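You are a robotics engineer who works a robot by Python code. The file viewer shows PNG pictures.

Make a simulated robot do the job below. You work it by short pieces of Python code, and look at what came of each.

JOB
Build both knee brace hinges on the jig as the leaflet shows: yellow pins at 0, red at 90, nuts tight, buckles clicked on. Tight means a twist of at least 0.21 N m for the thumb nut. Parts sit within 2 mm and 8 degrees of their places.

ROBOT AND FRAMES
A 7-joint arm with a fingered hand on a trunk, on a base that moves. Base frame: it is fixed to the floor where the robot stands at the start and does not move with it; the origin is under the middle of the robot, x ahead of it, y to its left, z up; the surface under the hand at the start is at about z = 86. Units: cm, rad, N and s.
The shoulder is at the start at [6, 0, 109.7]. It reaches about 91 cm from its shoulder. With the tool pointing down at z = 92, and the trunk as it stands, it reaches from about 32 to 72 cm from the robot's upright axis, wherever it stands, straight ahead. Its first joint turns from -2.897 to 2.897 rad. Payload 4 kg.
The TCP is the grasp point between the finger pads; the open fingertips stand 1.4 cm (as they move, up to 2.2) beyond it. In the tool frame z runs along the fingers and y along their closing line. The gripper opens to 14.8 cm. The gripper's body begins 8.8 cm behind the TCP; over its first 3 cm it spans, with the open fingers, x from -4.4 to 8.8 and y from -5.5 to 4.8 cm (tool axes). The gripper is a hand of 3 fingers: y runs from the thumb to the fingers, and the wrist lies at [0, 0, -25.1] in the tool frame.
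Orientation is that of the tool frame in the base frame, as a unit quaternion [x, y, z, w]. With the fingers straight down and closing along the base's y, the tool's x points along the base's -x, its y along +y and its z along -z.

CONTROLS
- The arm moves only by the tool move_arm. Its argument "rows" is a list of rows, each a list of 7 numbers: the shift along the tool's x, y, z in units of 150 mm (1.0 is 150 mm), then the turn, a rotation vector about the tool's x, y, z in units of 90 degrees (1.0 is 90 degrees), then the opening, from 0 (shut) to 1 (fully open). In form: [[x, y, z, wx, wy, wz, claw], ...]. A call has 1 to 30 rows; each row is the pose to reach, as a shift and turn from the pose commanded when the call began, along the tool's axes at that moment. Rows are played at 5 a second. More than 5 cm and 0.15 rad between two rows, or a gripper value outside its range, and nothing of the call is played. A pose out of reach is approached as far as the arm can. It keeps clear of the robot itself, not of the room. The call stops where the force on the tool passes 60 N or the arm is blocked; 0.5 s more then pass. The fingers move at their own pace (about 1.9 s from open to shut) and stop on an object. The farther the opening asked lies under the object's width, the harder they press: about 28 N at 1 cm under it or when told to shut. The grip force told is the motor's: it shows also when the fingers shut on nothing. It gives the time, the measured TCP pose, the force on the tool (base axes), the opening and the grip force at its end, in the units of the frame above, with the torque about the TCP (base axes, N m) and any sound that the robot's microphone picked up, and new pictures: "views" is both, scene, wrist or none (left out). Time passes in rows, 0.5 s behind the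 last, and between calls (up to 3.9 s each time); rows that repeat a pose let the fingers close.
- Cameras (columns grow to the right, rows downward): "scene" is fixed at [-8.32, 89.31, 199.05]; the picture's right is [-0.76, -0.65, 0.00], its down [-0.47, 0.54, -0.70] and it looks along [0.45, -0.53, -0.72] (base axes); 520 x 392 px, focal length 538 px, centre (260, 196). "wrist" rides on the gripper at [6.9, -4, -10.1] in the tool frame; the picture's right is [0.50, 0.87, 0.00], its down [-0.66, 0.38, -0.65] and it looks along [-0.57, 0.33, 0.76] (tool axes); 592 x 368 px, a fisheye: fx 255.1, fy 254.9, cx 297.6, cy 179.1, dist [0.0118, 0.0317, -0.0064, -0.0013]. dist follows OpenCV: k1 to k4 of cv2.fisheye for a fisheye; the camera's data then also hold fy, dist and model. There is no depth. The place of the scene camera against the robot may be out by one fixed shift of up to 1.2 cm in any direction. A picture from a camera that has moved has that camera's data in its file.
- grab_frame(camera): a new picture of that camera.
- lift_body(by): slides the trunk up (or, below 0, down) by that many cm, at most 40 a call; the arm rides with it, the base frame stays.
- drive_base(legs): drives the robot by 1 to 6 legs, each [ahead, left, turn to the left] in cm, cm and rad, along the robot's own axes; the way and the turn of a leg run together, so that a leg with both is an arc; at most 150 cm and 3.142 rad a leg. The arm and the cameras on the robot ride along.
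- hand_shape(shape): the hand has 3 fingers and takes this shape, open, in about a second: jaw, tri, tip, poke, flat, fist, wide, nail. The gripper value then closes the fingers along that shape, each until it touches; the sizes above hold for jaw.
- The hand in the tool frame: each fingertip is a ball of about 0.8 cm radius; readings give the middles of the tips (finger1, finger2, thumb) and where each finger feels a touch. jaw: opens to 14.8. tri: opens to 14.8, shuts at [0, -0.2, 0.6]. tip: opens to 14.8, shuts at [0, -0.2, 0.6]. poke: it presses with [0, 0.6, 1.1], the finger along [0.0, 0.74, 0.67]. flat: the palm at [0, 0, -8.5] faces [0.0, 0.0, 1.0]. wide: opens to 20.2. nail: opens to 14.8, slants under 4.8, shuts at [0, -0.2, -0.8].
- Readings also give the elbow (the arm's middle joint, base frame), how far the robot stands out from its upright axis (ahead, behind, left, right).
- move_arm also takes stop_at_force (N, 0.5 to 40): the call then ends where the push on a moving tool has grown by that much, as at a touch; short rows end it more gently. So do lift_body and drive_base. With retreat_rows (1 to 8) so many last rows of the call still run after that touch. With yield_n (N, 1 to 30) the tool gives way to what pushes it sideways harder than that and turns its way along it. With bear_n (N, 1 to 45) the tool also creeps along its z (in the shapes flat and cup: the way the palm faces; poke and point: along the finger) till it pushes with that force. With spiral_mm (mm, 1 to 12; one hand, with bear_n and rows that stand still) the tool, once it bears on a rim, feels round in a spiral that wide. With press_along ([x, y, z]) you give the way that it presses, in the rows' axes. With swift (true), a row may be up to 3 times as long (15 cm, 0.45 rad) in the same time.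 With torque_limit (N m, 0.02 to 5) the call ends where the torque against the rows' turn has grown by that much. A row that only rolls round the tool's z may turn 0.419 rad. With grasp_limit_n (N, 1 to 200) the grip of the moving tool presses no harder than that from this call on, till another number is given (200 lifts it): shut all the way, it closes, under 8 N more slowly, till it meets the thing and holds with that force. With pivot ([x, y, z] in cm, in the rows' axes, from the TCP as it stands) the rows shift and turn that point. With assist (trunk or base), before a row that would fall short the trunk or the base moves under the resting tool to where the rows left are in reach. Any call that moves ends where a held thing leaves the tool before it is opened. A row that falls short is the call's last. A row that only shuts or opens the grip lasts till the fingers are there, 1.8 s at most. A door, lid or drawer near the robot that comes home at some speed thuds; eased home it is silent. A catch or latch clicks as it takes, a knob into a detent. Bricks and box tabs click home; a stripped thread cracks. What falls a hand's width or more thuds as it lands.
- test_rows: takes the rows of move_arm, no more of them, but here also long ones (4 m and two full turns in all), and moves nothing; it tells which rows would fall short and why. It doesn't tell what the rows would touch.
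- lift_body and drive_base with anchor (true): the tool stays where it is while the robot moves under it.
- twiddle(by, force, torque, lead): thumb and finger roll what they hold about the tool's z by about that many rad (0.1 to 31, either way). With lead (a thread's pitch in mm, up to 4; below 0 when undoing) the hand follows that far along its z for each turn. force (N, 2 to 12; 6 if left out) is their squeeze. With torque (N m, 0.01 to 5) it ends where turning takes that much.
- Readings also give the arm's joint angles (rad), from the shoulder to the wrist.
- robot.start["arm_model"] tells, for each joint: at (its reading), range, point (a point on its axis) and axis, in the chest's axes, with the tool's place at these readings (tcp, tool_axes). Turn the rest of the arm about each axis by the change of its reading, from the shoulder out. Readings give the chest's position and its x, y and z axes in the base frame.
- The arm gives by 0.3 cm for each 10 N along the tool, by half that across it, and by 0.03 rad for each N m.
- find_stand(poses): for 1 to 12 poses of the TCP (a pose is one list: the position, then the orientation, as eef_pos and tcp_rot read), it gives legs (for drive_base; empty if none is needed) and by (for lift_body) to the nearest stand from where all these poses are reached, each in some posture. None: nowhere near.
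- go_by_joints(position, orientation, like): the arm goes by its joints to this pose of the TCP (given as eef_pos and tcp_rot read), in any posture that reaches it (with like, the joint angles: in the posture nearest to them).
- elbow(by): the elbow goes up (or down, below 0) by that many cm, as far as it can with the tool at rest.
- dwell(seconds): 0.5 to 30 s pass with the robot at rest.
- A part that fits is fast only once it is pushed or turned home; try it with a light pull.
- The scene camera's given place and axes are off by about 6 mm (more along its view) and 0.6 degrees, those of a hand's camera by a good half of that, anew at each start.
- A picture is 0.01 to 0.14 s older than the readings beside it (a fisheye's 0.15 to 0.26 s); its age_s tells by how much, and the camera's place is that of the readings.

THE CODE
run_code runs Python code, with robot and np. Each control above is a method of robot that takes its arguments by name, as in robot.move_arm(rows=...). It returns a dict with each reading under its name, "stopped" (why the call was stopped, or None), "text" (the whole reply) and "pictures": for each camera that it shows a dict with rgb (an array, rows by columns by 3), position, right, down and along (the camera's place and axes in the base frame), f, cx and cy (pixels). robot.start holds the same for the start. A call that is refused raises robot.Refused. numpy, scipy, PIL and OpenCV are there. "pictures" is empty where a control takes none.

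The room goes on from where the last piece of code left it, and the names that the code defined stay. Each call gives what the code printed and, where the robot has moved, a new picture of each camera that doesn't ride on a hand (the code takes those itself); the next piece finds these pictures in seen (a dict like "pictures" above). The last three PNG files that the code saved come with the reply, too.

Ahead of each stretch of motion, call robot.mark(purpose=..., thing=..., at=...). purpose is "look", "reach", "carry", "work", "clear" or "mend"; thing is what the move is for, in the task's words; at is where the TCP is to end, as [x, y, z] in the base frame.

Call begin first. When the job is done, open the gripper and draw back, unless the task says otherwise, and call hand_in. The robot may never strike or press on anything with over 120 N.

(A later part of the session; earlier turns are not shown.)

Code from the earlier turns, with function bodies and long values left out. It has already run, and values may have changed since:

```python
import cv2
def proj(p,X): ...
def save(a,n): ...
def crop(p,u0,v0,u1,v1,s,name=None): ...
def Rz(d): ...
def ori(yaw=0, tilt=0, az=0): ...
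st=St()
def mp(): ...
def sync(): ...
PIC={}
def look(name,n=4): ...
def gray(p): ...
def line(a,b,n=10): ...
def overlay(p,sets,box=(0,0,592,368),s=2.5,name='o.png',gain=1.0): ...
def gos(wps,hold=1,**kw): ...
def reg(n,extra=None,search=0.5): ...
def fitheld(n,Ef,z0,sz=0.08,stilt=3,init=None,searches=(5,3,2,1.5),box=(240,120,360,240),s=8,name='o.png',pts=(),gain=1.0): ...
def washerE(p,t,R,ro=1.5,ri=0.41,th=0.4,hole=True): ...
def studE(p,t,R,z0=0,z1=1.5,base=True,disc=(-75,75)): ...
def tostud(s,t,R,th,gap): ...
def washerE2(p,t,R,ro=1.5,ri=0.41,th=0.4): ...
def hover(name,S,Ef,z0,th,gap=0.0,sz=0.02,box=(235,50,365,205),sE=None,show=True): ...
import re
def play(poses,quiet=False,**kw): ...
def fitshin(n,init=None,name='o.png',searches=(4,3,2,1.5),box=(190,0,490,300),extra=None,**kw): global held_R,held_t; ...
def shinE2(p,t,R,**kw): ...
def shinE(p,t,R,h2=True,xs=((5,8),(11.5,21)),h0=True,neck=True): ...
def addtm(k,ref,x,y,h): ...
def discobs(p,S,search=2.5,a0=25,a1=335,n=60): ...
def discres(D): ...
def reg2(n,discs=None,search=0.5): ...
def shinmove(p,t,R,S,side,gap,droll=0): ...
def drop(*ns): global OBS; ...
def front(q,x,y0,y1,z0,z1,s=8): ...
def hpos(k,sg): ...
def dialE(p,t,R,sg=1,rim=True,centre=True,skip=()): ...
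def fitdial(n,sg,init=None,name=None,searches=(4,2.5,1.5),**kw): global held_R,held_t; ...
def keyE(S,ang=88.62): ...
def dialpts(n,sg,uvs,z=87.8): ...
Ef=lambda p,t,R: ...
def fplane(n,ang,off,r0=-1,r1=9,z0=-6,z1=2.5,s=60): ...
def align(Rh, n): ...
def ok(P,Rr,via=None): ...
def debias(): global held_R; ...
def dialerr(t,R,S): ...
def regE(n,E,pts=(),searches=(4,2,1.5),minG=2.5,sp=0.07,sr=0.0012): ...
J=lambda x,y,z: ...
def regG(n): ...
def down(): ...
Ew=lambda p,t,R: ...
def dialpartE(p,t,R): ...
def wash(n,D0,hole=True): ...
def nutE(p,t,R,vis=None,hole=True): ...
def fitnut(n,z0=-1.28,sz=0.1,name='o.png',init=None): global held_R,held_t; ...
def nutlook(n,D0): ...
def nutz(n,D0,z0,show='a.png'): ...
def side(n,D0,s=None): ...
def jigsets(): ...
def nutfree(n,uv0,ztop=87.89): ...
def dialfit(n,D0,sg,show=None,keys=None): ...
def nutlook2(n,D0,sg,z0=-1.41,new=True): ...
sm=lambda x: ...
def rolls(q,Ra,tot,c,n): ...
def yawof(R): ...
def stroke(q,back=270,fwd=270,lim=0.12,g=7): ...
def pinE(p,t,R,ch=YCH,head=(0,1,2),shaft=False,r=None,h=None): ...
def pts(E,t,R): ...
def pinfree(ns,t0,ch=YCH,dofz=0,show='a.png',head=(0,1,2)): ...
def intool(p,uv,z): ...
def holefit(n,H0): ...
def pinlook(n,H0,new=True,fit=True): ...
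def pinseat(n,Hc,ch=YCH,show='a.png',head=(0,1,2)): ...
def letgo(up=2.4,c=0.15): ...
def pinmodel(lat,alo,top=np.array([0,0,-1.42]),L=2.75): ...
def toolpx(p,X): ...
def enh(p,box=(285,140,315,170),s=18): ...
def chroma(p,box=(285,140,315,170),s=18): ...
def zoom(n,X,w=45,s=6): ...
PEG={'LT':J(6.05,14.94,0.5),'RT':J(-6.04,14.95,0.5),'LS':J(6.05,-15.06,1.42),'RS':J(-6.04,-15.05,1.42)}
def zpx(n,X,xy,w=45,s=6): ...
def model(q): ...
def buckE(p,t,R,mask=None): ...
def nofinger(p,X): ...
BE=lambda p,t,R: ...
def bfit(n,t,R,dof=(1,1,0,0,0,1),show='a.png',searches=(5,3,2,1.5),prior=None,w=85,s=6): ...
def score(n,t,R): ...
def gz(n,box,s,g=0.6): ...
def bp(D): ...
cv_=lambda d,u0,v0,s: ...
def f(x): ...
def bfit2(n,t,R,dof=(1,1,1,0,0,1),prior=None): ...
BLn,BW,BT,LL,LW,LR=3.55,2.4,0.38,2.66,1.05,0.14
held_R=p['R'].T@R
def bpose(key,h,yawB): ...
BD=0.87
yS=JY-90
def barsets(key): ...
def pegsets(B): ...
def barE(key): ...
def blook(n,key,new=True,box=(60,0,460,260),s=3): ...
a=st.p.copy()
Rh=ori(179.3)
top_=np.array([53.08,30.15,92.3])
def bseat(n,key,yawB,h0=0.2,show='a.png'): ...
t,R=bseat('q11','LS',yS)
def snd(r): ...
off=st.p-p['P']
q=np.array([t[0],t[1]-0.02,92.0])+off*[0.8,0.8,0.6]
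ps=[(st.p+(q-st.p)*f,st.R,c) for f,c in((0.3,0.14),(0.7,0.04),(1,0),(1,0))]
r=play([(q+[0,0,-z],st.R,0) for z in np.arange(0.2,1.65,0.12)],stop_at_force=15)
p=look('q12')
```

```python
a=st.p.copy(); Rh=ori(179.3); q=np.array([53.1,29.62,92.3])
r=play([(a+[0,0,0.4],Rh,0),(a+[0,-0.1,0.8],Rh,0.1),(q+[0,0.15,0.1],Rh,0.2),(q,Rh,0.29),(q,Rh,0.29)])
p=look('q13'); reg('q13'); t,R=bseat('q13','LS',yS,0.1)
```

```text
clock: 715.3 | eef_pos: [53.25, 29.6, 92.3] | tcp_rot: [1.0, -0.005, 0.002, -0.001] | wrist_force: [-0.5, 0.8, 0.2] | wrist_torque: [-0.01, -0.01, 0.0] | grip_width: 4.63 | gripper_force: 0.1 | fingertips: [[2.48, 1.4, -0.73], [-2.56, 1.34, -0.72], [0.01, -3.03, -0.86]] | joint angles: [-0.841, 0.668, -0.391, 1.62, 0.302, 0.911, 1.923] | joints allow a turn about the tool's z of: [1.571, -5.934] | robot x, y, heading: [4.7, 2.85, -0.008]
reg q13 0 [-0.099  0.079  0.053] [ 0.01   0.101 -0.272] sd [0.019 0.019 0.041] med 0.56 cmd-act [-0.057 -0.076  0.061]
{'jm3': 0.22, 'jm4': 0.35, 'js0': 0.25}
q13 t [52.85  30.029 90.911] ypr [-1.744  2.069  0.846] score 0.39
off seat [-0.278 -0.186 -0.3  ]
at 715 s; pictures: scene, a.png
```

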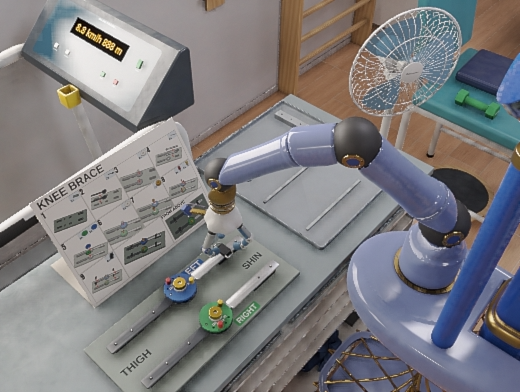

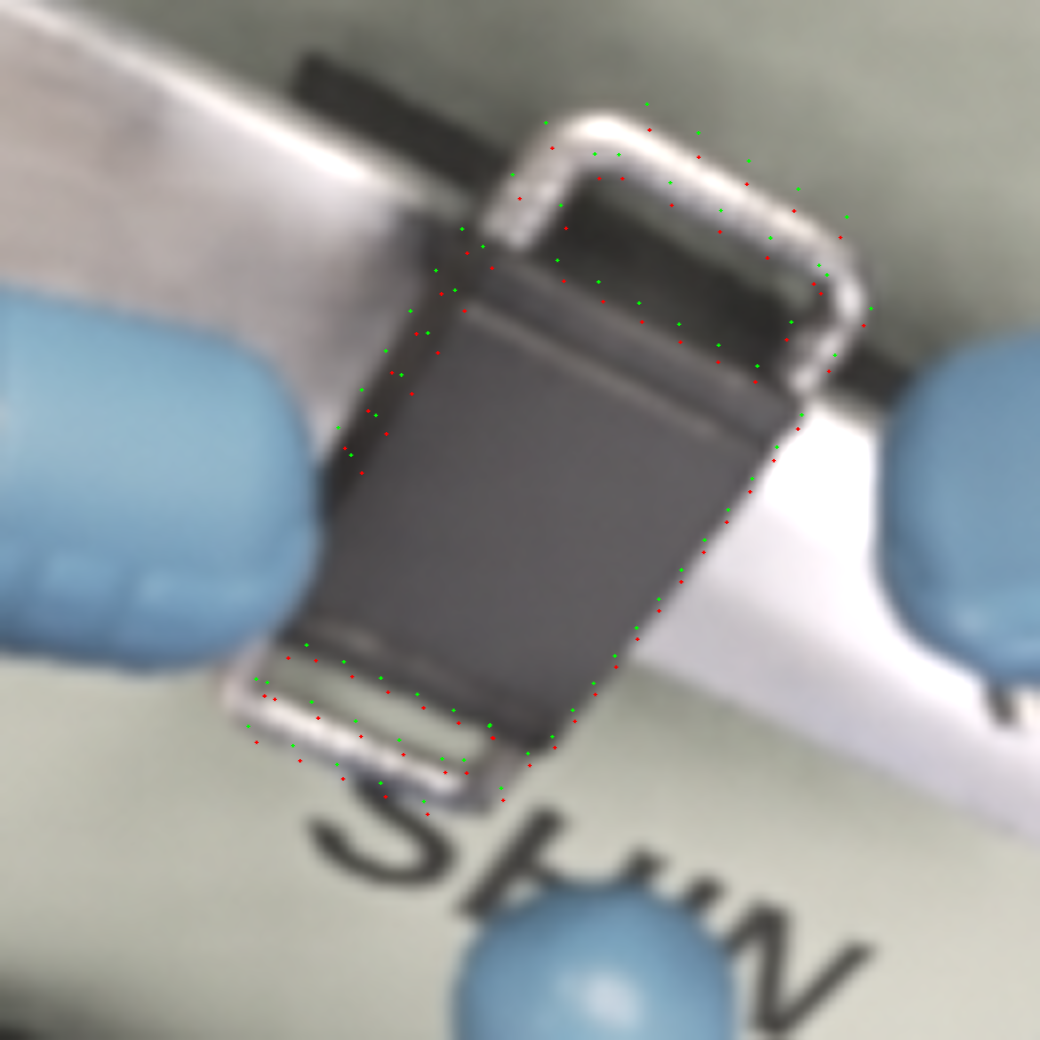

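```python
def pull(key,Rh,n):
    p=PIC[n]; off=st.p-p['P']; tg=PEG[key]-Rh@np.array([0.015,-0.56,0])+off; tg[2]=PEG[key][2]+0.06+off[2]
    r=gos([(tg+[0,0,1.0],Rh,0.28),(tg,Rh,0.28)],v=0.7,smooth=0.3,hold=0,stop_at_force=2.5)
    a=st.p+[0,0,0.03]
    r=play([(a,Rh,0.23)]+[(a,Rh,0)]*6,grasp_limit_n=9)
    p1=look(n+'a'); f0=r['wrist_force'][2]
    r=play([(a+[0,0,z],Rh,0) for z in (0.05,0.1,0.15,0.2,0.25,0.3,0.35)],stop_at_force=3.5); print(snd(r))
    p2=look(n+'b'); save(np.hstack([crop(x,215,90,385,245,4) for x in (p1,p2)]),'a.png'); return r
r=pull('LS',Rh,'q13')
```

```text
clock: 716.6 | eef_pos: [53.17, 29.66, 90.48] | tcp_rot: [1.0, -0.004, 0.002, -0.001] | wrist_force: [-0.3, -0.6, -0.5] | wrist_torque: [0.0, 0.0, -0.01] | grip_width: 4.16 | gripper_force: 0.1 | fingertips: [[2.56, 1.51, -0.8], [-2.46, 1.51, -0.84], [-0.04, -2.91, -0.89]] | joint angles: [-0.834, 0.695, -0.38, 1.634, 0.314, 0.871, 1.911] | joints allow a turn about the tool's z of: [1.571, -5.934] | robot x, y, heading: [4.7, 2.85, -0.008]
clock: 718.6 | eef_pos: [53.2, 29.62, 90.53] | tcp_rot: [1.0, -0.004, 0.002, -0.001] | wrist_force: [1.0, -0.5, 1.6] | mean force: [0.65, -0.49, 1.12] | wrist_torque: [-0.04, -0.01, 0.01] | grip_width: 3.13 | gripper_force: 5.9 | fingertips: [[1.85, 1.14, -0.87], [-1.74, 1.23, -0.93], [-0.01, -2.54, -0.79]] | touch: [[1.83, 0.48, -0.63], [-1.75, 0.44, -0.48], [0.0, -1.87, -0.77]] | joint angles: [-0.834, 0.695, -0.38, 1.634, 0.314, 0.873, 1.911] | joints allow a turn about the tool's z of: [1.571, -5.934] | robot x, y, heading: [4.7, 2.85, -0.008]
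clock: 720.5 | eef_pos: [53.26, 29.52, 90.65] | tcp_rot: [1.0, -0.004, 0.002, -0.001] | wrist_force: [0.7, -0.7, 0.5] | wrist_torque: [-0.02, -0.04, -0.03] | grip_width: 3.05 | gripper_force: 5.9 | fingertips: [[1.94, 1.11, -1.0], [-1.84, 1.04, -0.92], [-0.01, -2.45, -0.96]] | touch: [[1.68, 0.49, -0.4], [-1.58, 0.49, -0.23], [-0.34, -1.92, -0.21]] | joint angles: [-0.834, 0.691, -0.382, 1.632, 0.312, 0.876, 1.913] | joints allow a turn about the tool's z of: [1.571, -5.934] | robot x, y, heading: [4.7, 2.85, -0.008] | heard: pop
['heard: pop']
at 721 s; pictures: scene, a.png
```

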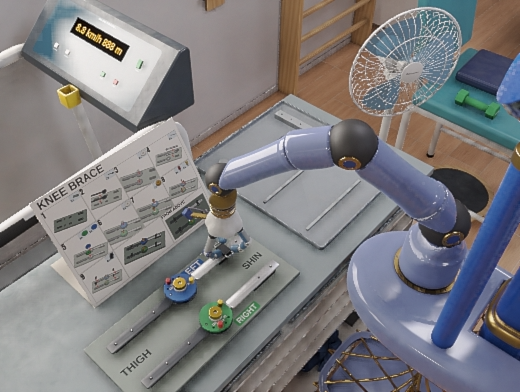

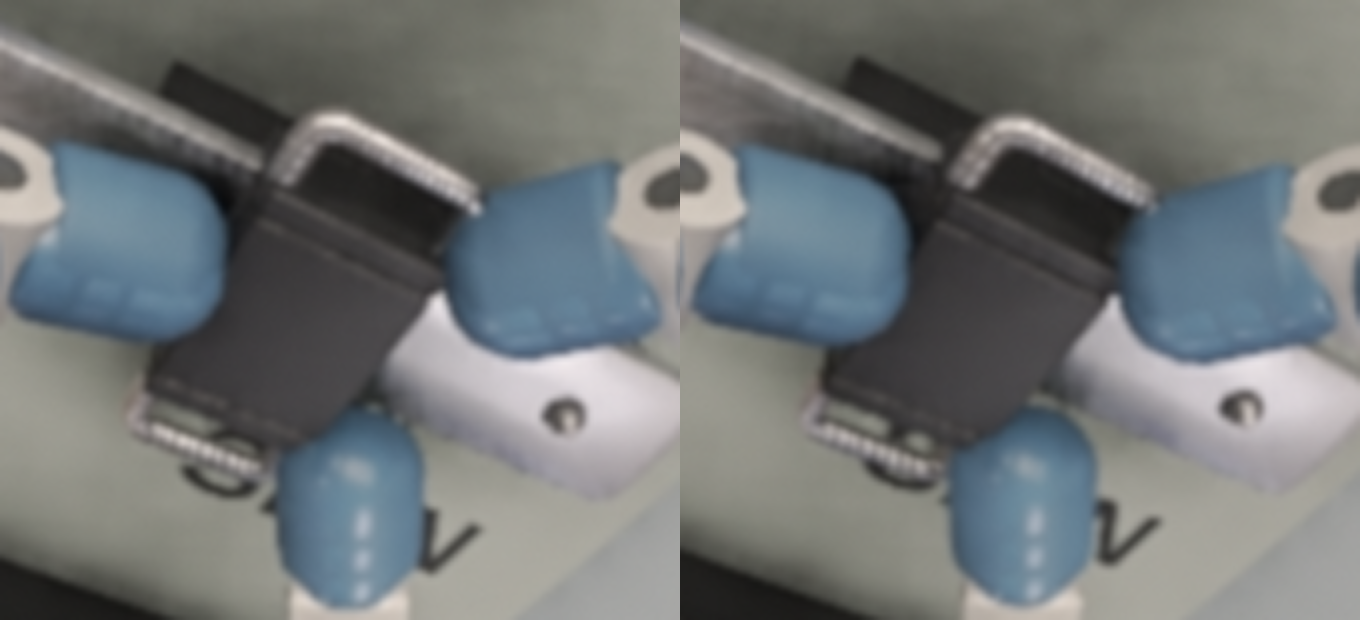

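```python
robot.mark(purpose='mend',thing='first buckle',at=[53.15,29.6,91.4])
a=st.p.copy()
r=play([(a+[0,0,z],Rh,0) for z in (0.12,0.3,0.5,0.7,0.8)],stop_at_force=4); print(snd(r))
p=look('q14'); reg('q14')
t,R=bfit2('q14',p['P']+p['R']@np.array([0,-0.55,-0.8]),p['R']@held_R,dof=(1,1,1,1,1,1),prior=lambda t,R:[R[0,2]/0.05,R[1,2]/0.05]); print(p['R'].T@(t-p['P']),t-PEG['LS']-[0,0,BD])
overlay(p,[pts(BE(p,t,R),t,R)],(215,90,385,245),6,'a.png',gain=1.3)
```

```text
clock: 721.8 | eef_pos: [53.31, 29.68, 91.51] | tcp_rot: [1.0, -0.005, 0.002, -0.001] | wrist_force: [1.0, 0.5, -0.7] | wrist_torque: [0.01, 0.01, -0.04] | grip_width: 3.08 | gripper_force: 6.7 | fingertips: [[1.94, 1.11, -1.0], [-1.84, 1.04, -0.92], [-0.01, -2.45, -0.96]] | touch: [[1.61, 0.5, -0.38], [-1.57, 0.5, -0.18], [-0.36, -1.9, -0.14]] | joint angles: [-0.838, 0.679, -0.386, 1.627, 0.307, 0.894, 1.918] | joints allow a turn about the tool's z of: [1.571, -5.934] | robot x, y, heading: [4.7, 2.85, -0.008]
[]
reg q14 0 [-0.049  0.021  0.029] [0.073 0.013 0.124] sd [0.025 0.021 0.074] med 0.41 cmd-act [-0.117 -0.057  0.177]
{'jm3': 0.36, 'jm4': 0.25}
q14 t [53.109 30.312 92.379] ypr [-1.548  0.787  0.149] score 0.43
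[-0.061 -0.676 -0.914] [-0.019  0.097  1.168]
at 722 s; pictures: scene, a.png
```

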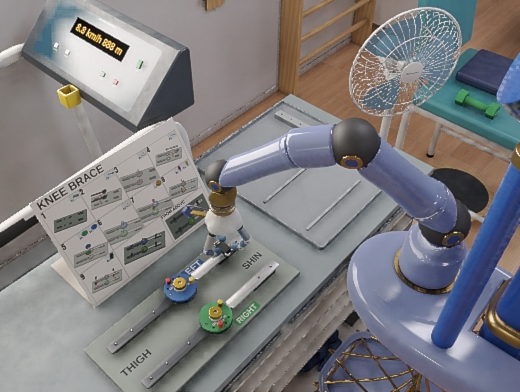

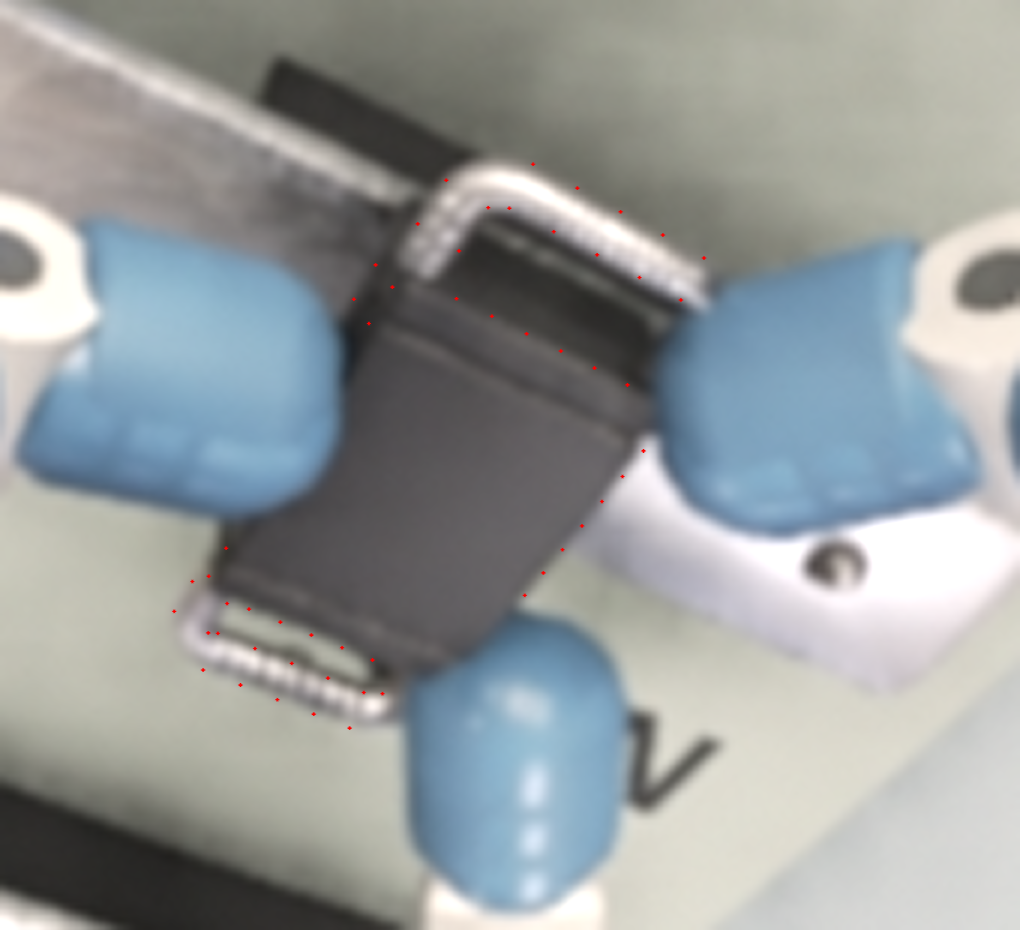

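```python
print(PIC['q14']['P'],PIC['q13a']['P'],PIC['q13b']['P'])
a=st.p+[-0.02,-0.05,0]
r=play([(a+[0,0,-z],Rh,0) for z in (0.15,0.35,0.5,0.62,0.74,0.86,0.98,1.1)],stop_at_force=2.5); print(snd(r))
p=look('q15'); reg('q15'); print(p['P']); crop(p,215,90,385,245,6,'a.png')
```

```text
[53.166 29.636 91.465] [53.166 29.56  90.424] [53.274 29.523 90.643]
clock: 723.6 | eef_pos: [53.17, 29.62, 90.9] | tcp_rot: [1.0, -0.005, 0.002, -0.001] | wrist_force: [-0.3, -0.6, -1.0] | wrist_torque: [-0.01, -0.01, 0.03] | grip_width: 3.13 | gripper_force: 8.2 | fingertips: [[1.94, 1.11, -1.0], [-1.82, 1.16, -0.96], [-0.01, -2.45, -0.96]] | touch: [[1.68, 0.47, -0.43], [-1.6, 0.44, -0.29], [-0.44, -1.93, -0.17]] | joint angles: [-0.836, 0.686, -0.382, 1.632, 0.311, 0.881, 1.916] | joints allow a turn about the tool's z of: [1.571, -5.934] | robot x, y, heading: [4.7, 2.85, -0.008] | stopped in row 7: the force on the tool changed by as much as was asked; the commanded pose now lies on the row's line, as far along as the tool got
[]
reg q15 0 [-0.063  0.062  0.052] [0.099 0.002 0.106] sd [0.028 0.023 0.095] med 0.38 cmd-act [-0.068 -0.123 -0.025]
{'jm3': 0.41, 'jm4': 0.19}
[53.097 29.652 90.925]
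at 724 s; pictures: scene, a.png
```

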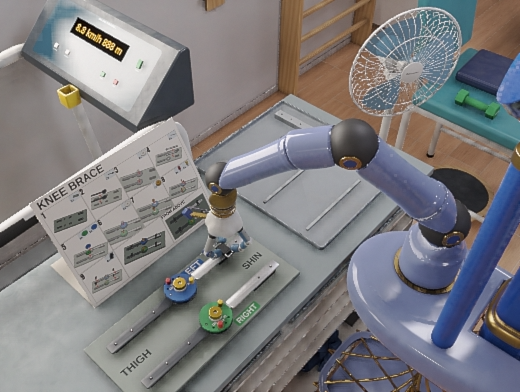

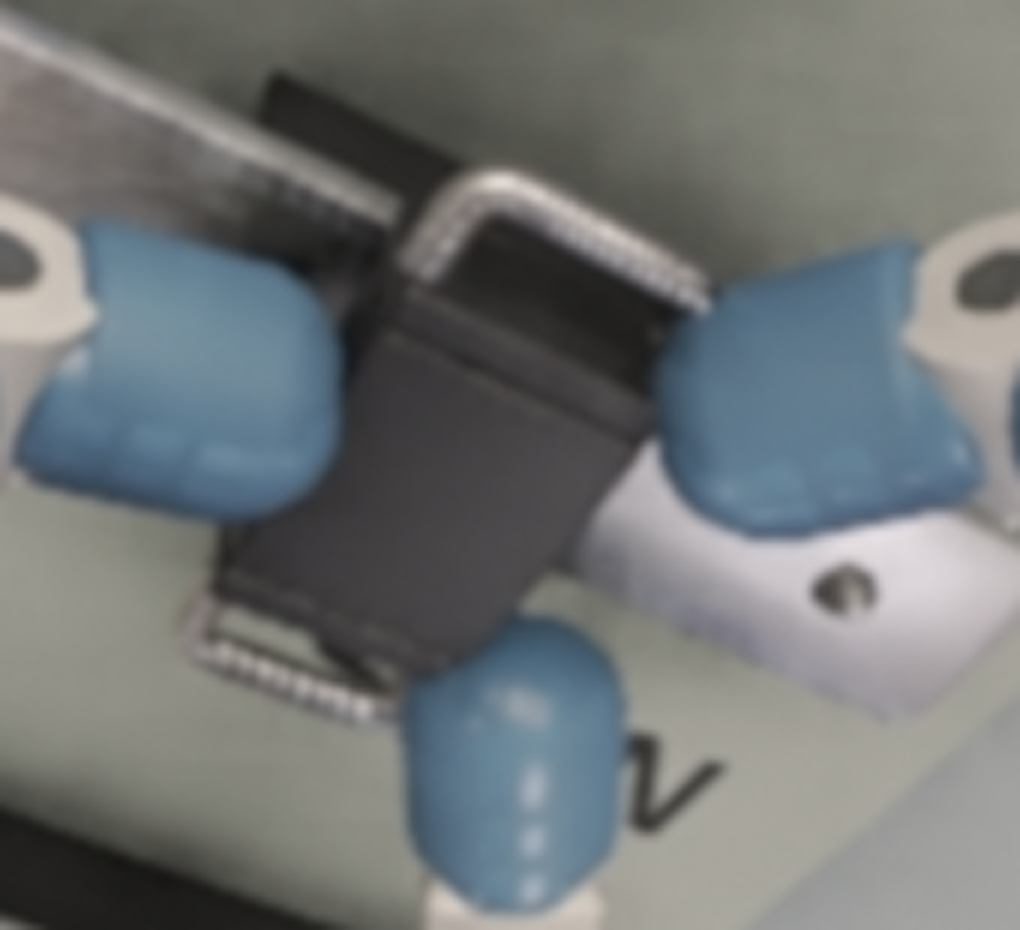

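```python
for n in ('q13a','q13b'): reg(n)
def shift(n0,n1,box=(262,135,322,205)):
    a,b=[gray(PIC[n]).astype(np.float32) for n in (n0,n1)]
    m=np.zeros(a.shape,np.uint8); m[box[1]:box[3],box[0]:box[2]]=1
    M=np.eye(2,3,dtype=np.float32); _,M=cv2.findTransformECC(a,b,M,cv2.MOTION_TRANSLATION,(3,100,1e-5),m,1); return M[:,2]
for n in ('q13a','q13b','q14','q15'):
    p=PIC[n]
    t,R=bfit2(n,p['P']+p['R']@np.array([-0.15,-0.6,-0.75]),p['R']@held_R,dof=(1,1,0,0,0,1)); print(n,p['P'],p['R'].T@(t-p['P']),t-PEG['LS']-[0,0,BD])
```

```text
reg q13a 0 [-0.022  0.038  0.041] [ 0.08  -0.012  0.058] sd [0.026 0.021 0.08 ] med 0.26 cmd-act [-0.095 -0.019  0.026]
{'jm3': 0.34, 'jm4': 0.21}
reg q13b 0 [-0.119  0.084  0.061] [0.104 0.002 0.108] sd [0.033 0.024 0.108] med 0.4 cmd-act [-0.106 -0.028  0.137]
{'jm3': 0.35, 'jm4': 0.18}
q13a t [52.983 30.139 91.216] ypr [ 0.733 -0.211 -0.287] score 0.54
q13a [53.144 29.598 90.465] [-0.164 -0.54  -0.75 ] [-0.145 -0.076  0.005]
q13b t [52.937 30.173 91.454] ypr [-0.419 -0.252 -0.278] score 0.55
q13b [53.155 29.607 90.704] [-0.221 -0.565 -0.75 ] [-0.191 -0.042  0.244]
q14 t [53.353 30.238 92.215] ypr [-0.769 -0.197 -0.268] score 0.54
q14 [53.166 29.636 91.465] [ 0.183 -0.604 -0.749] [0.225 0.023 1.004]
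q15 t [53.256 30.237 91.676] ypr [-0.511 -0.216 -0.25 ] score 0.60
q15 [53.097 29.652 90.925] [ 0.155 -0.587 -0.749] [0.128 0.022 0.465]
at 724 s; pictures: none, as the robot has not moved
```

```python
a=st.p.copy()
r=play([(a,Rh,0)]+[(a+np.array([0.07,-0.06,0])*f,Rh,0) for f in (0.3,0.6,1,1,1)],bear_n=3); print(snd(r))
p=look('q16'); reg('q16'); print(p['P']); crop(p,215,90,385,245,6,'a.png')
```

```text
clock: 725.0 | eef_pos: [53.21, 29.58, 90.86] | tcp_rot: [1.0, -0.004, 0.003, -0.001] | wrist_force: [0.2, 0.3, 3.9] | mean force: [-1.27, 0.52, 3.29] | wrist_torque: [-0.02, -0.03, -0.01] | grip_width: 3.08 | gripper_force: 8.6 | fingertips: [[1.91, 1.03, -1.01], [-1.8, 1.12, -0.87], [0.02, -2.5, -0.9]] | touch: [[1.77, 0.48, -0.45], [-1.62, 0.33, -0.26], [-0.44, -1.92, -0.15]] | joint angles: [-0.836, 0.688, -0.382, 1.63, 0.311, 0.88, 1.915] | joints allow a turn about the tool's z of: [1.571, -5.934] | robot x, y, heading: [4.7, 2.85, -0.008]
[]
reg q16 0 [-0.063  0.04   0.051] [0.089 0.003 0.089] sd [0.028 0.022 0.091] med 0.43 cmd-act [ 0.068 -0.037 -0.031]
{'jm3': 0.34, 'jm4': 0.2}
[53.142 29.617 90.891]
at 725 s; pictures: scene, a.png
```

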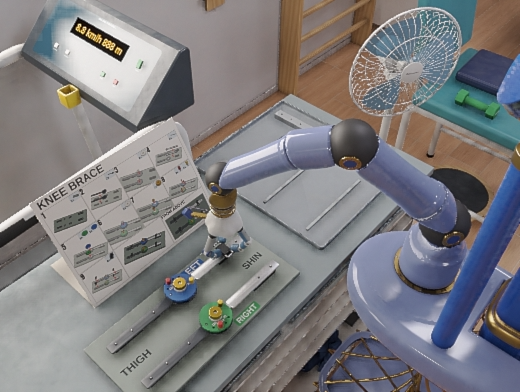

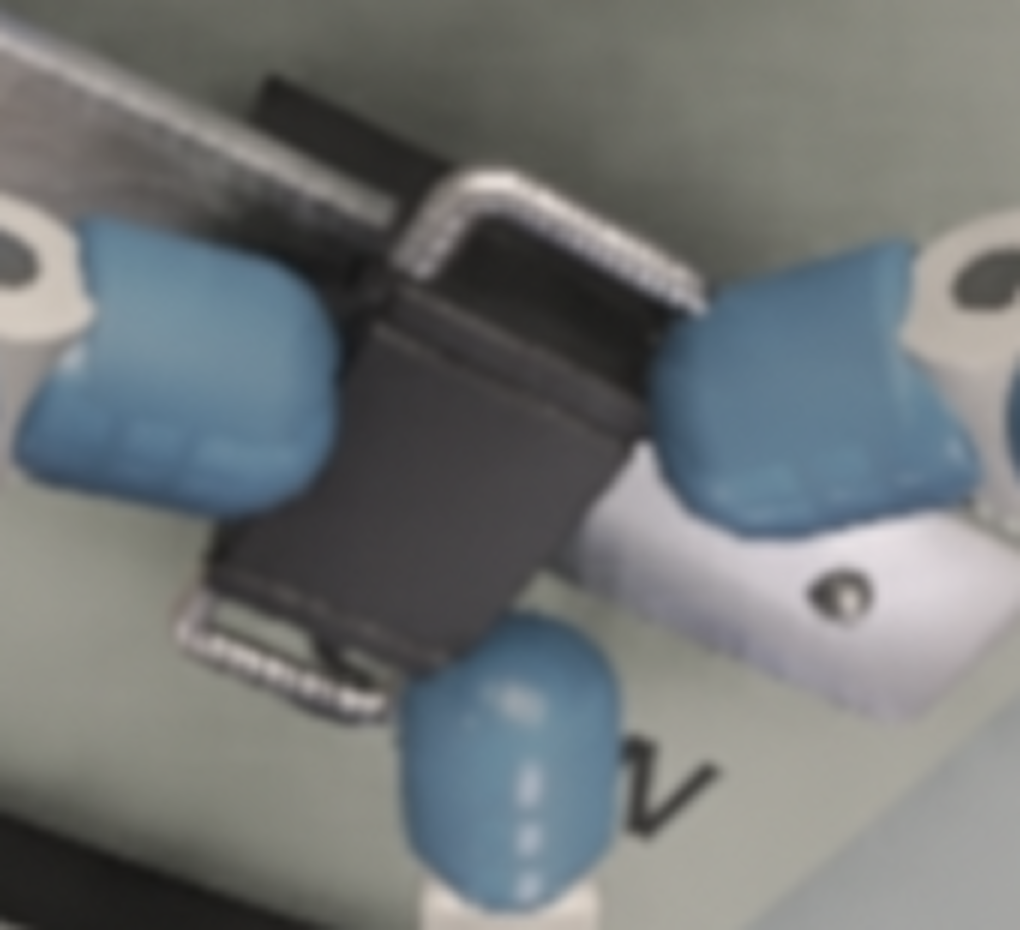

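```python
a=st.p.copy(); top_=np.array([53.15,30.15,92.4])
ps=[(a+[0,0,0.05],Rh,0.24),(a+[0,0,0.1],Rh,0.27),(a+[0,0,0.15],Rh,0.27),(a+[0,0.1,0.8],Rh,0.27),(top_+[0,-0.15,-0.1],Rh,0.26),(top_,Rh,0.25)]
r=play(ps); print(snd(r))
p=look('q17'); reg('q17'); print(p['P'])
def cmpseat(ns,key,yawB,h=0,s=6):
    ims=[]
    for n in ns:
        p=PIC[n]; T=PEG[key]+[0,0,BD]; uv=proj(p,T).astype(int); l,w=BLn/2,BW/2
        C=np.vstack([line(np.array(a_),np.array(b_),8)[0] for a_,b_ in(((l,w,0),(l,-w,0)),((l,-w,0),(-l,-w,0)),((-l,-w,0),(-l,w,0)),((-l,w,0),(l,w,0)))])@Rz(yawB).T
        ims.append(overlay(p,[C+T+[0,0,0.28],C+T],(uv[0]-45,uv[1]-55,uv[0]+45,uv[1]+50),s,None,gain=1.4))
    save(np.hstack(ims),'a.png')
cmpseat(('q11','q13','q17'),'LS',yS)
```

```text
clock: 727.1 | eef_pos: [53.2, 29.93, 92.52] | tcp_rot: [1.0, -0.005, 0.002, -0.001] | wrist_force: [0.4, -0.6, 0.3] | wrist_torque: [-0.06, -0.01, 0.01] | grip_width: 3.78 | gripper_force: 0.1 | fingertips: [[2.18, 1.28, -0.9], [-2.18, 1.28, -0.86], [-0.01, -2.59, -0.94]] | joint angles: [-0.846, 0.67, -0.391, 1.607, 0.3, 0.922, 1.932] | joints allow a turn about the tool's z of: [1.571, -5.934] | robot x, y, heading: [4.7, 2.85, -0.008]
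[]
reg q17 0 [-0.09   0.066 -0.051] [ 0.09   0.005 -0.487] sd [0.016 0.013 0.03 ] med 0.43 cmd-act [-0.003  0.126  0.085]
{'jN': 0.12, 'jm3': 0.27, 'jl4': 0.34, 'jm4': 0.38, 'js0': 0.24}
[53.153 30.024 92.315]
at 727 s; pictures: scene, a.png
```

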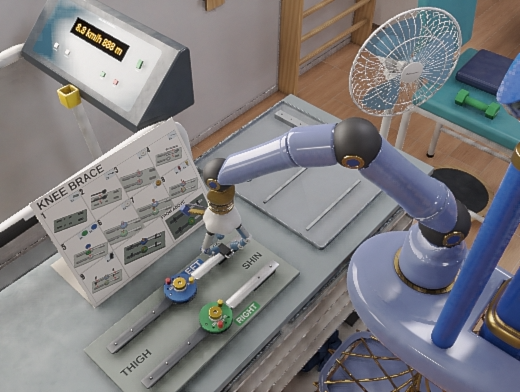

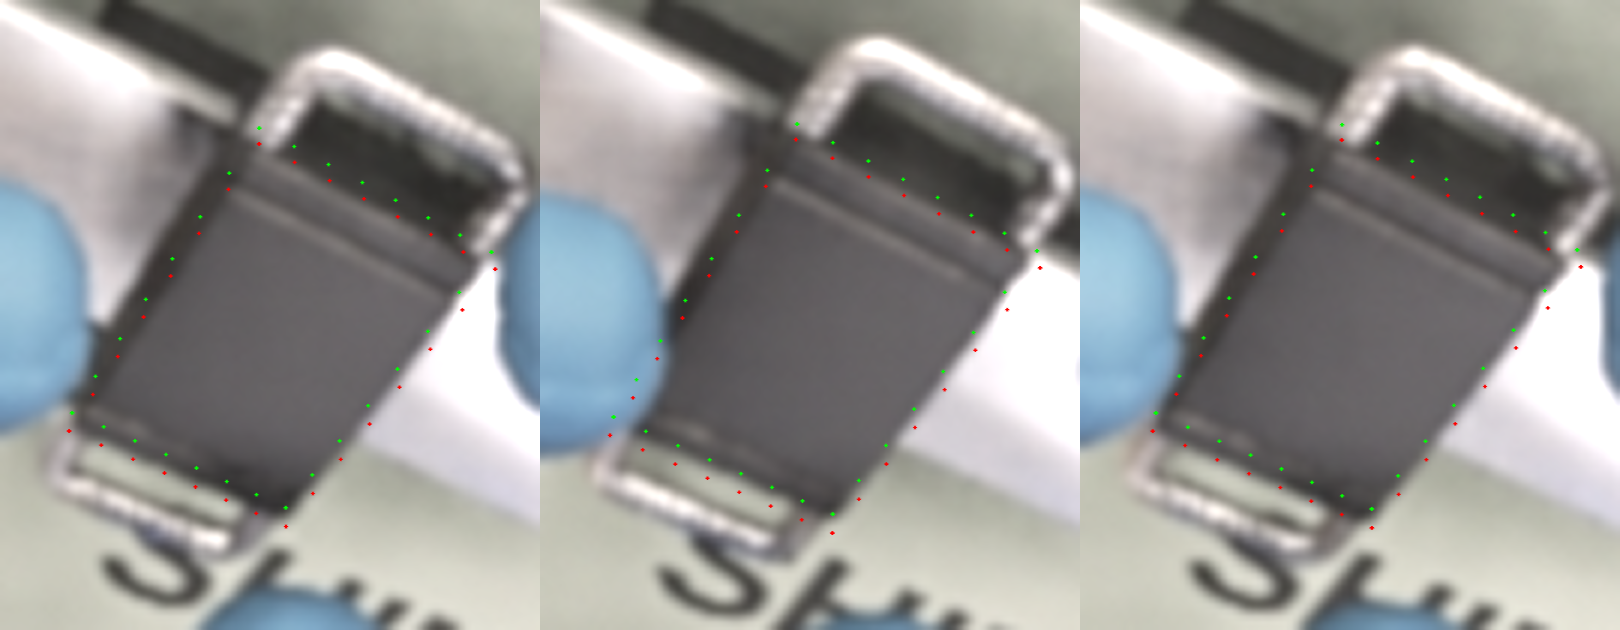

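```python
robot.mark(purpose='work',thing='first buckle',at=[53.13,30.22,91.2])
p=PIC['q17']; off=st.p-p['P']; q=np.array([53.12,30.25,91.95])+off*[0.8,0.8,1]
ps=[(st.p+(q-st.p)*f,st.R,c) for f,c in((0.3,0.14),(0.7,0.04),(1,0),(1,0))]
r=play(ps,grasp_limit_n=200)
r=play([(q+[0,0,-z],st.R,0) for z in (0.25,0.45,0.6)]); print(snd(r))
r=play([(st.p.copy(),st.R,0)]*8,bear_n=26); print(snd(r))
p=look('q18'); reg('q18'); print(p['P']); crop(p,200,70,400,250,5,'a.png')
```

```text
clock: 728.4 | eef_pos: [53.05, 30.29, 91.96] | tcp_rot: [1.0, -0.005, 0.002, -0.001] | wrist_force: [0.3, 0.9, -0.7] | wrist_torque: [-0.01, 0.02, -0.02] | grip_width: 0.18 | gripper_force: 0.0 | fingertips: [[0.66, 0.4, -0.73], [-0.67, 0.26, -0.64], [0.0, -1.17, -0.86]] | joint angles: [-0.848, 0.677, -0.387, 1.609, 0.302, 0.911, 1.934] | joints allow a turn about the tool's z of: [1.571, -5.934] | robot x, y, heading: [4.7, 2.85, -0.008]
clock: 729.4 | eef_pos: [53.05, 30.17, 91.5] | tcp_rot: [1.0, -0.005, 0.001, -0.001] | wrist_force: [-0.4, -0.5, 2.1] | wrist_torque: [-0.01, 0.0, 0.05] | grip_width: 0.0 | gripper_force: 28.5 | fingertips: [[0.47, 0.28, -0.74], [-0.48, 0.29, -0.74], [-0.09, -0.72, -0.91]] | joint angles: [-0.846, 0.688, -0.384, 1.611, 0.307, 0.901, 1.932] | joints allow a turn about the tool's z of: [1.571, -5.934] | robot x, y, heading: [4.7, 2.85, -0.008] | heard: snap
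['heard: snap']
clock: 731.2 | eef_pos: [53.08, 30.2, 91.32] | tcp_rot: [1.0, -0.005, 0.003, -0.001] | wrist_force: [-3.4, -2.1, 27.7] | mean force: [-0.79, -0.92, 21.6] | wrist_torque: [-0.1, 0.05, 0.0] | grip_width: 0.0 | gripper_force: 28.1 | fingertips: [[0.5, 0.23, -0.92], [-0.46, 0.2, -0.96], [-0.09, -0.72, -0.91]] | touch: [-, [-0.17, 0.05, -0.47], -] | joint angles: [-0.845, 0.693, -0.382, 1.609, 0.309, 0.895, 1.93] | joints allow a turn about the tool's z of: [1.571, -5.934] | robot x, y, heading: [4.7, 2.85, -0.008]
[]
reg q18 0 [-0.031  0.009  0.023] [-0.03   0.058 -0.401] sd [0.016 0.013 0.036] med 0.38 cmd-act [ 0.042 -0.065  0.033]
{'jm3': 0.32, 'jl4': 0.31, 'jm4': 0.32, 'js0': 0.23}
[53.038 30.265 91.287]
at 731 s; pictures: scene, a.png
```

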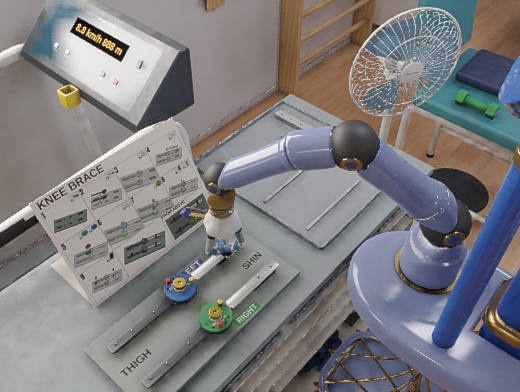

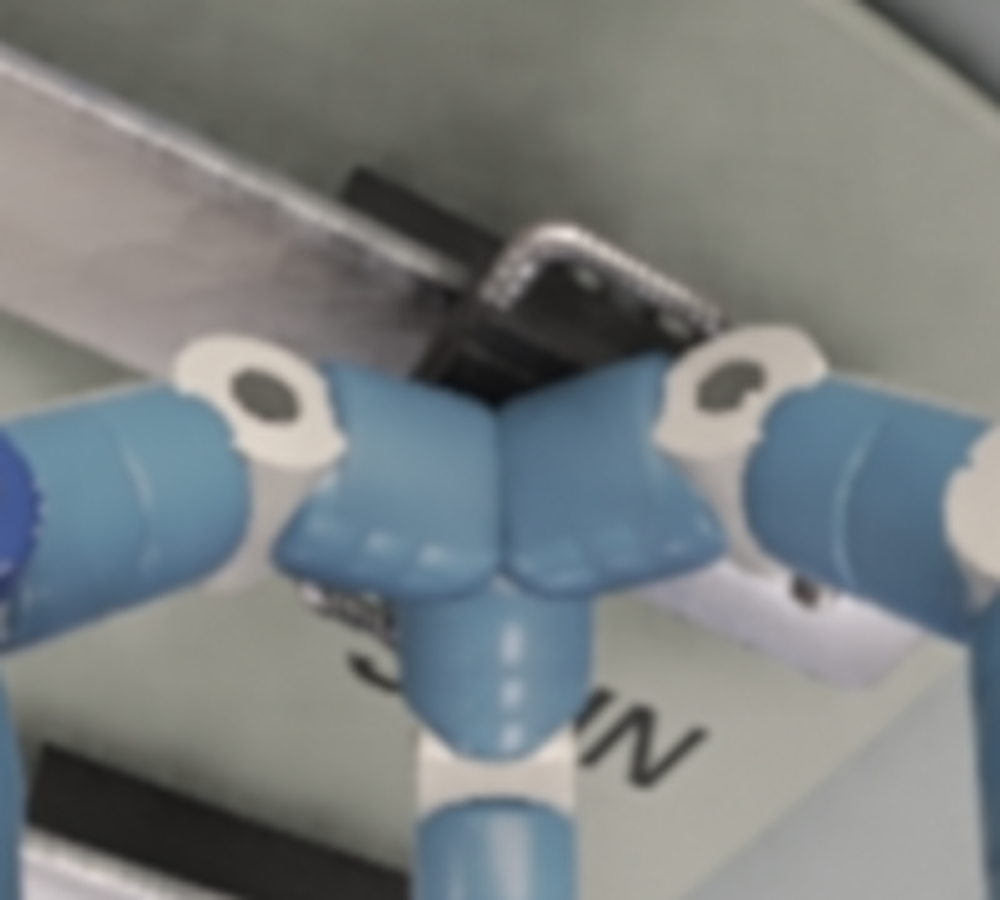

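```python
a=mp(); sync(); q=np.array([53.12,29.65,92.15])
r=play([(a+[0,0,0.3],Rh,0),(a+[0,-0.1,0.75],Rh,0.1),(q+[0,0.15,0.1],Rh,0.2),(q,Rh,0.28),(q,Rh,0.28)]); print(snd(r))
p=look('q19'); reg('q19'); cmpseat(('q13','q19'),'LS',yS)
def regrip(key,Rh,n,g=9):
    p=PIC[n]; off=st.p-p['P']; tg=PEG[key]-Rh@np.array([0.015,-0.58,0])+off; tg[2]=PEG[key][2]+0.06+off[2]
    r=gos([(tg+[0,0,1.0],Rh,0.28),(tg,Rh,0.28)],v=0.7,smooth=0.3,hold=0,stop_at_force=2.5)
    a=st.p.copy()
    r=play([(a,Rh,0.23)]+[(a,Rh,0)]*6,grasp_limit_n=g); print(snd(r)); return r
r=regrip('LS',Rh,'q19')
def meanf(r):
    m=re.search(r'mean force: \[(.*?)\]',r['text']); return float(m.group(1).split(',')[2]) if m else r['wrist_force'][2]
a=st.p.copy()
for z in (0.08,0.16,0.24,0.32):
    r=play([(a+[0,0,z],Rh,0)]*3); f_=meanf(r); print('z',z,'f',f_,snd(r))
    if f_<-2.5 or snd(r): break
p=look('q20'); crop(p,215,90,385,245,6,'b.png')
```

```text
clock: 732.7 | eef_pos: [53.23, 29.64, 90.95] | tcp_rot: [1.0, -0.008, -0.003, 0.002] | wrist_force: [0.1, 0.1, -0.3] | wrist_torque: [0.02, 0.01, 0.01] | grip_width: 4.87 | gripper_force: 0.1 | fingertips: [[3.09, 1.78, -0.86], [-3.1, 1.77, -0.89], [-0.04, -3.63, -0.75]] | joint angles: [-0.833, 0.693, -0.382, 1.614, 0.311, 0.902, 1.922] | joints allow a turn about the tool's z of: [1.571, -5.934] | robot x, y, heading: [4.7, 2.85, -0.008]
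[]
reg q19 0 [-0.065  0.075  0.04 ] [ 0.024  0.063 -0.231] sd [0.017 0.018 0.035] med 0.41 cmd-act [ 0.081 -0.087 -0.112]
{'jm3': 0.24, 'jm4': 0.34, 'js0': 0.2}
clock: 733.9 | eef_pos: [53.04, 29.59, 90.51] | tcp_rot: [1.0, -0.008, 0.001, -0.001] | wrist_force: [0.1, 1.0, -0.3] | wrist_torque: [-0.01, 0.0, 0.01] | grip_width: 3.97 | gripper_force: 0.1 | fingertips: [[2.48, 1.44, -0.79], [-2.52, 1.48, -0.75], [0.0, -2.9, -0.79]] | joint angles: [-0.833, 0.695, -0.377, 1.632, 0.316, 0.874, 1.916] | joints allow a turn about the tool's z of: [1.571, -5.934] | robot x, y, heading: [4.7, 2.85, -0.008]
clock: 735.9 | eef_pos: [53.04, 29.55, 90.52] | tcp_rot: [1.0, -0.008, 0.001, -0.001] | wrist_force: [0.9, -1.0, 0.9] | mean force: [0.11, -0.78, 0.35] | wrist_torque: [-0.06, 0.01, -0.02] | grip_width: 3.32 | gripper_force: 8.6 | fingertips: [[1.99, 1.27, -0.91], [-1.98, 1.19, -1.03], [-0.03, -2.44, -0.94]] | touch: [[1.8, 0.58, -0.41], [-1.76, 0.63, -0.46], [-0.02, -1.79, -0.89]] | joint angles: [-0.833, 0.695, -0.379, 1.632, 0.316, 0.874, 1.916] | joints allow a turn about the tool's z of: [1.571, -5.934] | robot x, y, heading: [4.7, 2.85, -0.008]
[]
clock: 736.6 | eef_pos: [53.04, 29.55, 90.55] | tcp_rot: [1.0, -0.008, 0.0, -0.001] | wrist_force: [0.5, -0.1, 0.5] | mean force: [0.2, -1.14, 0.64] | wrist_torque: [-0.02, 0.02, 0.02] | grip_width: 3.32 | gripper_force: 9.1 | fingertips: [[1.99, 1.27, -0.91], [-1.98, 1.19, -1.03], [-0.03, -2.44, -0.94]] | touch: [[1.77, 0.54, -0.41], [-1.81, 0.5, -0.52], [0.0, -1.81, -0.83]] | joint angles: [-0.833, 0.695, -0.379, 1.632, 0.316, 0.876, 1.916] | joints allow a turn about the tool's z of: [1.571, -5.934] | robot x, y, heading: [4.7, 2.85, -0.008]
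z 0.08 f 0.64 []
clock: 737.3 | eef_pos: [53.06, 29.55, 90.56] | tcp_rot: [1.0, -0.008, 0.001, -0.001] | wrist_force: [0.0, -0.1, -0.4] | mean force: [-0.08, -0.74, 0.04] | wrist_torque: [0.01, 0.02, 0.0] | grip_width: 3.28 | gripper_force: 9.0 | fingertips: [[1.99, 1.27, -0.91], [-1.98, 1.19, -1.03], [-0.03, -2.44, -0.94]] | touch: [[1.81, 0.59, -0.43], [-1.77, 0.54, -0.46], [-0.03, -1.82, -0.86]] | joint angles: [-0.833, 0.695, -0.379, 1.632, 0.316, 0.876, 1.916] | joints allow a turn about the tool's z of: [1.571, -5.934] | robot x, y, heading: [4.7, 2.85, -0.008]
z 0.16 f 0.04 []
clock: 738.0 | eef_pos: [53.13, 29.58, 90.54] | tcp_rot: [1.0, -0.008, 0.001, -0.001] | wrist_force: [-0.4, -1.1, -0.5] | mean force: [-0.01, -0.48, -0.78] | wrist_torque: [-0.01, 0.02, 0.02] | grip_width: 3.28 | gripper_force: 8.9 | fingertips: [[1.99, 1.27, -0.91], [-1.98, 1.19, -1.03], [-0.03, -2.44, -0.94]] | touch: [[1.84, 0.59, -0.37], [-1.77, 0.59, -0.4], [-0.01, -1.83, -0.9]] | joint angles: [-0.833, 0.693, -0.379, 1.63, 0.314, 0.878, 1.918] | joints allow a turn about the tool's z of: [1.571, -5.934] | robot x, y, heading: [4.7, 2.85, -0.008]
z 0.24 f -0.78 []
clock: 738.7 | eef_pos: [53.17, 29.62, 90.77] | tcp_rot: [1.0, -0.008, 0.001, -0.001] | wrist_force: [0.1, -0.7, -1.8] | mean force: [1.1, -0.65, -2.24] | wrist_torque: [0.0, -0.02, -0.01] | grip_width: 3.26 | gripper_force: 9.3 | fingertips: [[1.99, 1.27, -0.91], [-1.87, 1.25, -0.94], [0.0, -2.43, -0.75]] | touch: [[1.83, 0.59, -0.42], [-1.83, 0.56, -0.4], [-0.05, -1.74, -0.89]] | joint angles: [-0.834, 0.689, -0.38, 1.632, 0.314, 0.88, 1.92] | joints allow a turn about the tool's z of: [1.571, -5.934] | robot x, y, heading: [4.7, 2.85, -0.008]
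z 0.32 f -2.24 []
at 739 s; pictures: scene, a.png, b.png
```

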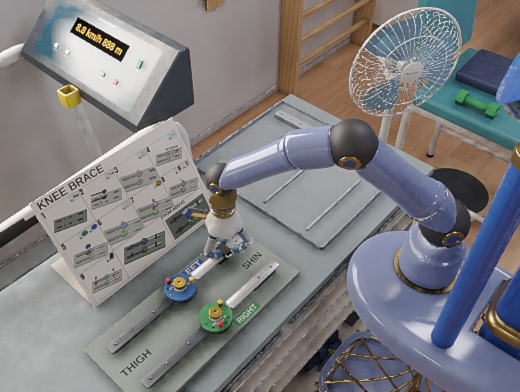

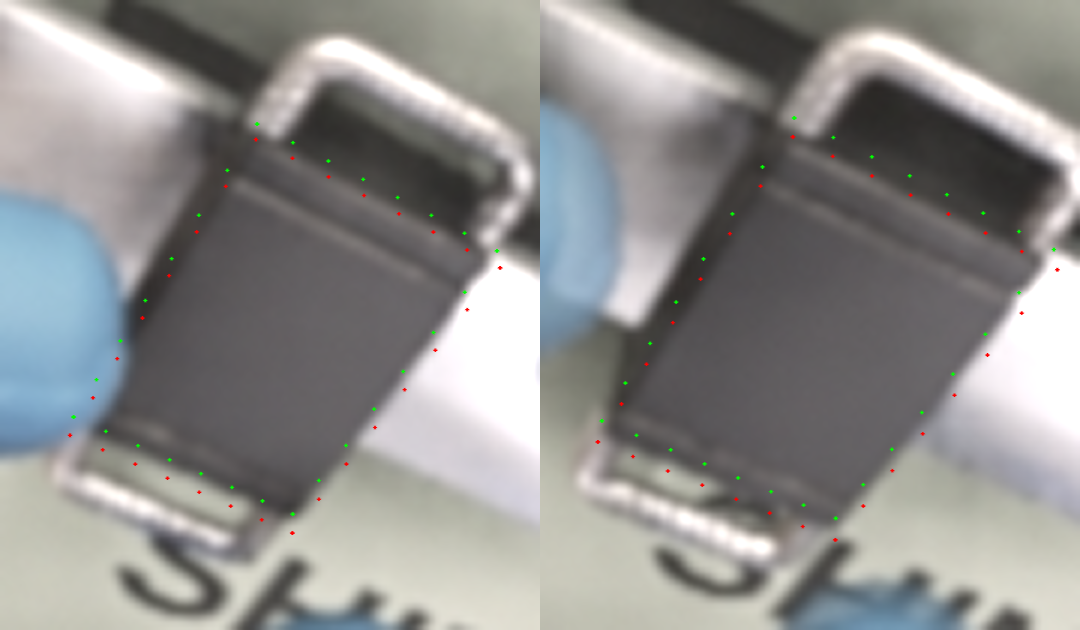

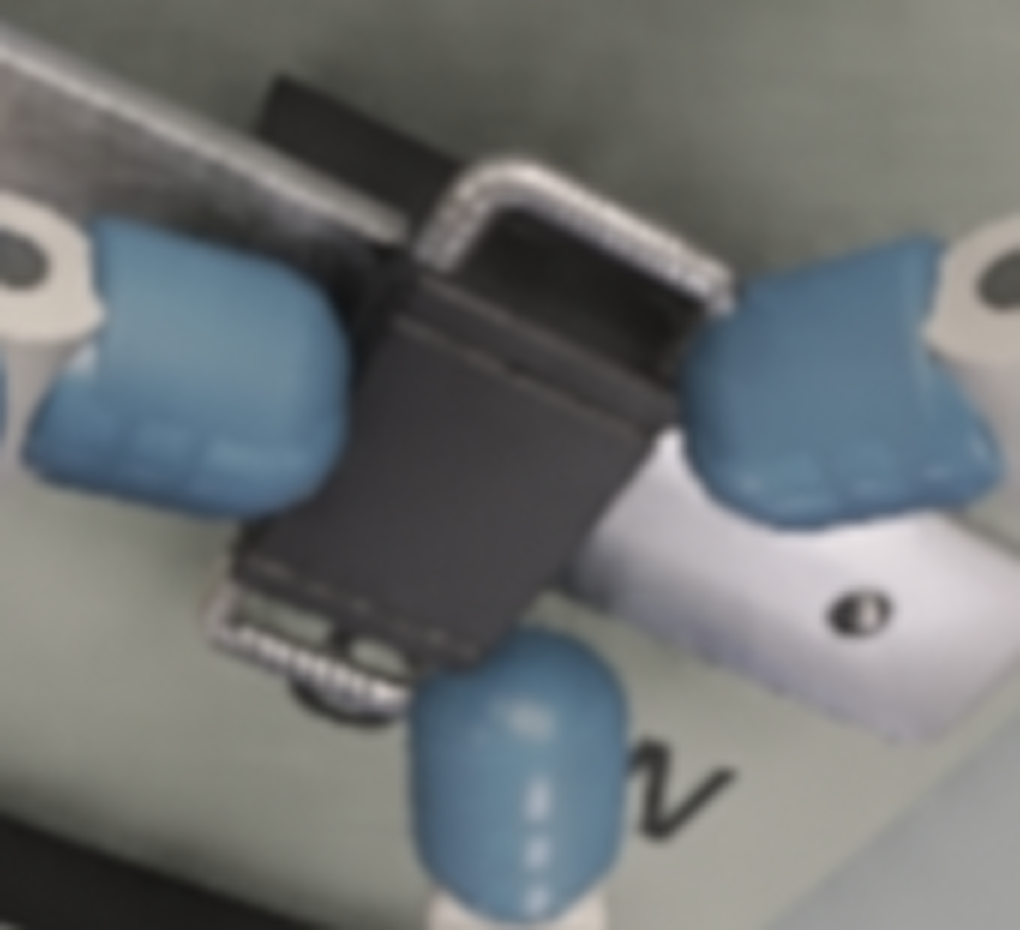

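```python
for z in (0.42,0.52,0.62):
    r=play([(a+[0,0,z],Rh,0)]*3); f_=meanf(r); print('z',z,'f',f_,snd(r))
    if f_<-3.6 or snd(r): break
p=look('q21'); save(np.hstack([crop(PIC[n],215,90,385,245,4) for n in ('q20','q21')]),'b.png')
```

```text
clock: 739.4 | eef_pos: [53.17, 29.62, 90.78] | tcp_rot: [1.0, -0.008, 0.001, -0.001] | wrist_force: [-0.5, -0.9, -1.7] | mean force: [0.54, -0.86, -1.45] | wrist_torque: [-0.06, 0.0, 0.02] | grip_width: 3.26 | gripper_force: 9.1 | fingertips: [[1.99, 1.27, -0.91], [-1.87, 1.25, -0.94], [0.0, -2.43, -0.75]] | touch: [[1.79, 0.59, -0.48], [-1.87, 0.57, -0.37], [0.03, -1.81, -0.93]] | joint angles: [-0.834, 0.689, -0.38, 1.632, 0.314, 0.88, 1.92] | joints allow a turn about the tool's z of: [1.571, -5.934] | robot x, y, heading: [4.7, 2.85, -0.008]
z 0.42 f -1.45 []
clock: 740.1 | eef_pos: [53.08, 29.63, 90.84] | tcp_rot: [1.0, -0.008, 0.001, -0.001] | wrist_force: [-0.2, 0.0, -2.6] | mean force: [-0.42, -1.07, -1.74] | wrist_torque: [-0.04, 0.0, 0.02] | grip_width: 3.26 | gripper_force: 9.3 | fingertips: [[1.99, 1.27, -0.91], [-1.99, 1.2, -0.87], [0.0, -2.43, -0.75]] | touch: [[1.75, 0.59, -0.37], [-1.76, 0.67, -0.35], [0.01, -1.78, -0.87]] | joint angles: [-0.834, 0.688, -0.38, 1.63, 0.312, 0.883, 1.92] | joints allow a turn about the tool's z of: [1.571, -5.934] | robot x, y, heading: [4.7, 2.85, -0.008]
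z 0.52 f -1.74 []
clock: 740.8 | eef_pos: [53.06, 29.58, 91.03] | tcp_rot: [1.0, -0.008, 0.001, -0.001] | wrist_force: [-0.1, 0.1, -2.6] | mean force: [-0.24, -0.06, -1.67] | wrist_torque: [-0.1, -0.01, -0.02] | grip_width: 3.26 | gripper_force: 9.7 | fingertips: [[1.99, 1.27, -0.91], [-1.99, 1.2, -0.87], [0.01, -2.42, -0.9]] | touch: [[1.84, 0.61, -0.38], [-1.8, 0.59, -0.37], [0.07, -1.82, -0.92]] | joint angles: [-0.836, 0.688, -0.38, 1.63, 0.312, 0.885, 1.92] | joints allow a turn about the tool's z of: [1.571, -5.934] | robot x, y, heading: [4.7, 2.85, -0.008]
z 0.62 f -1.67 []
at 741 s; pictures: scene, b.png
```

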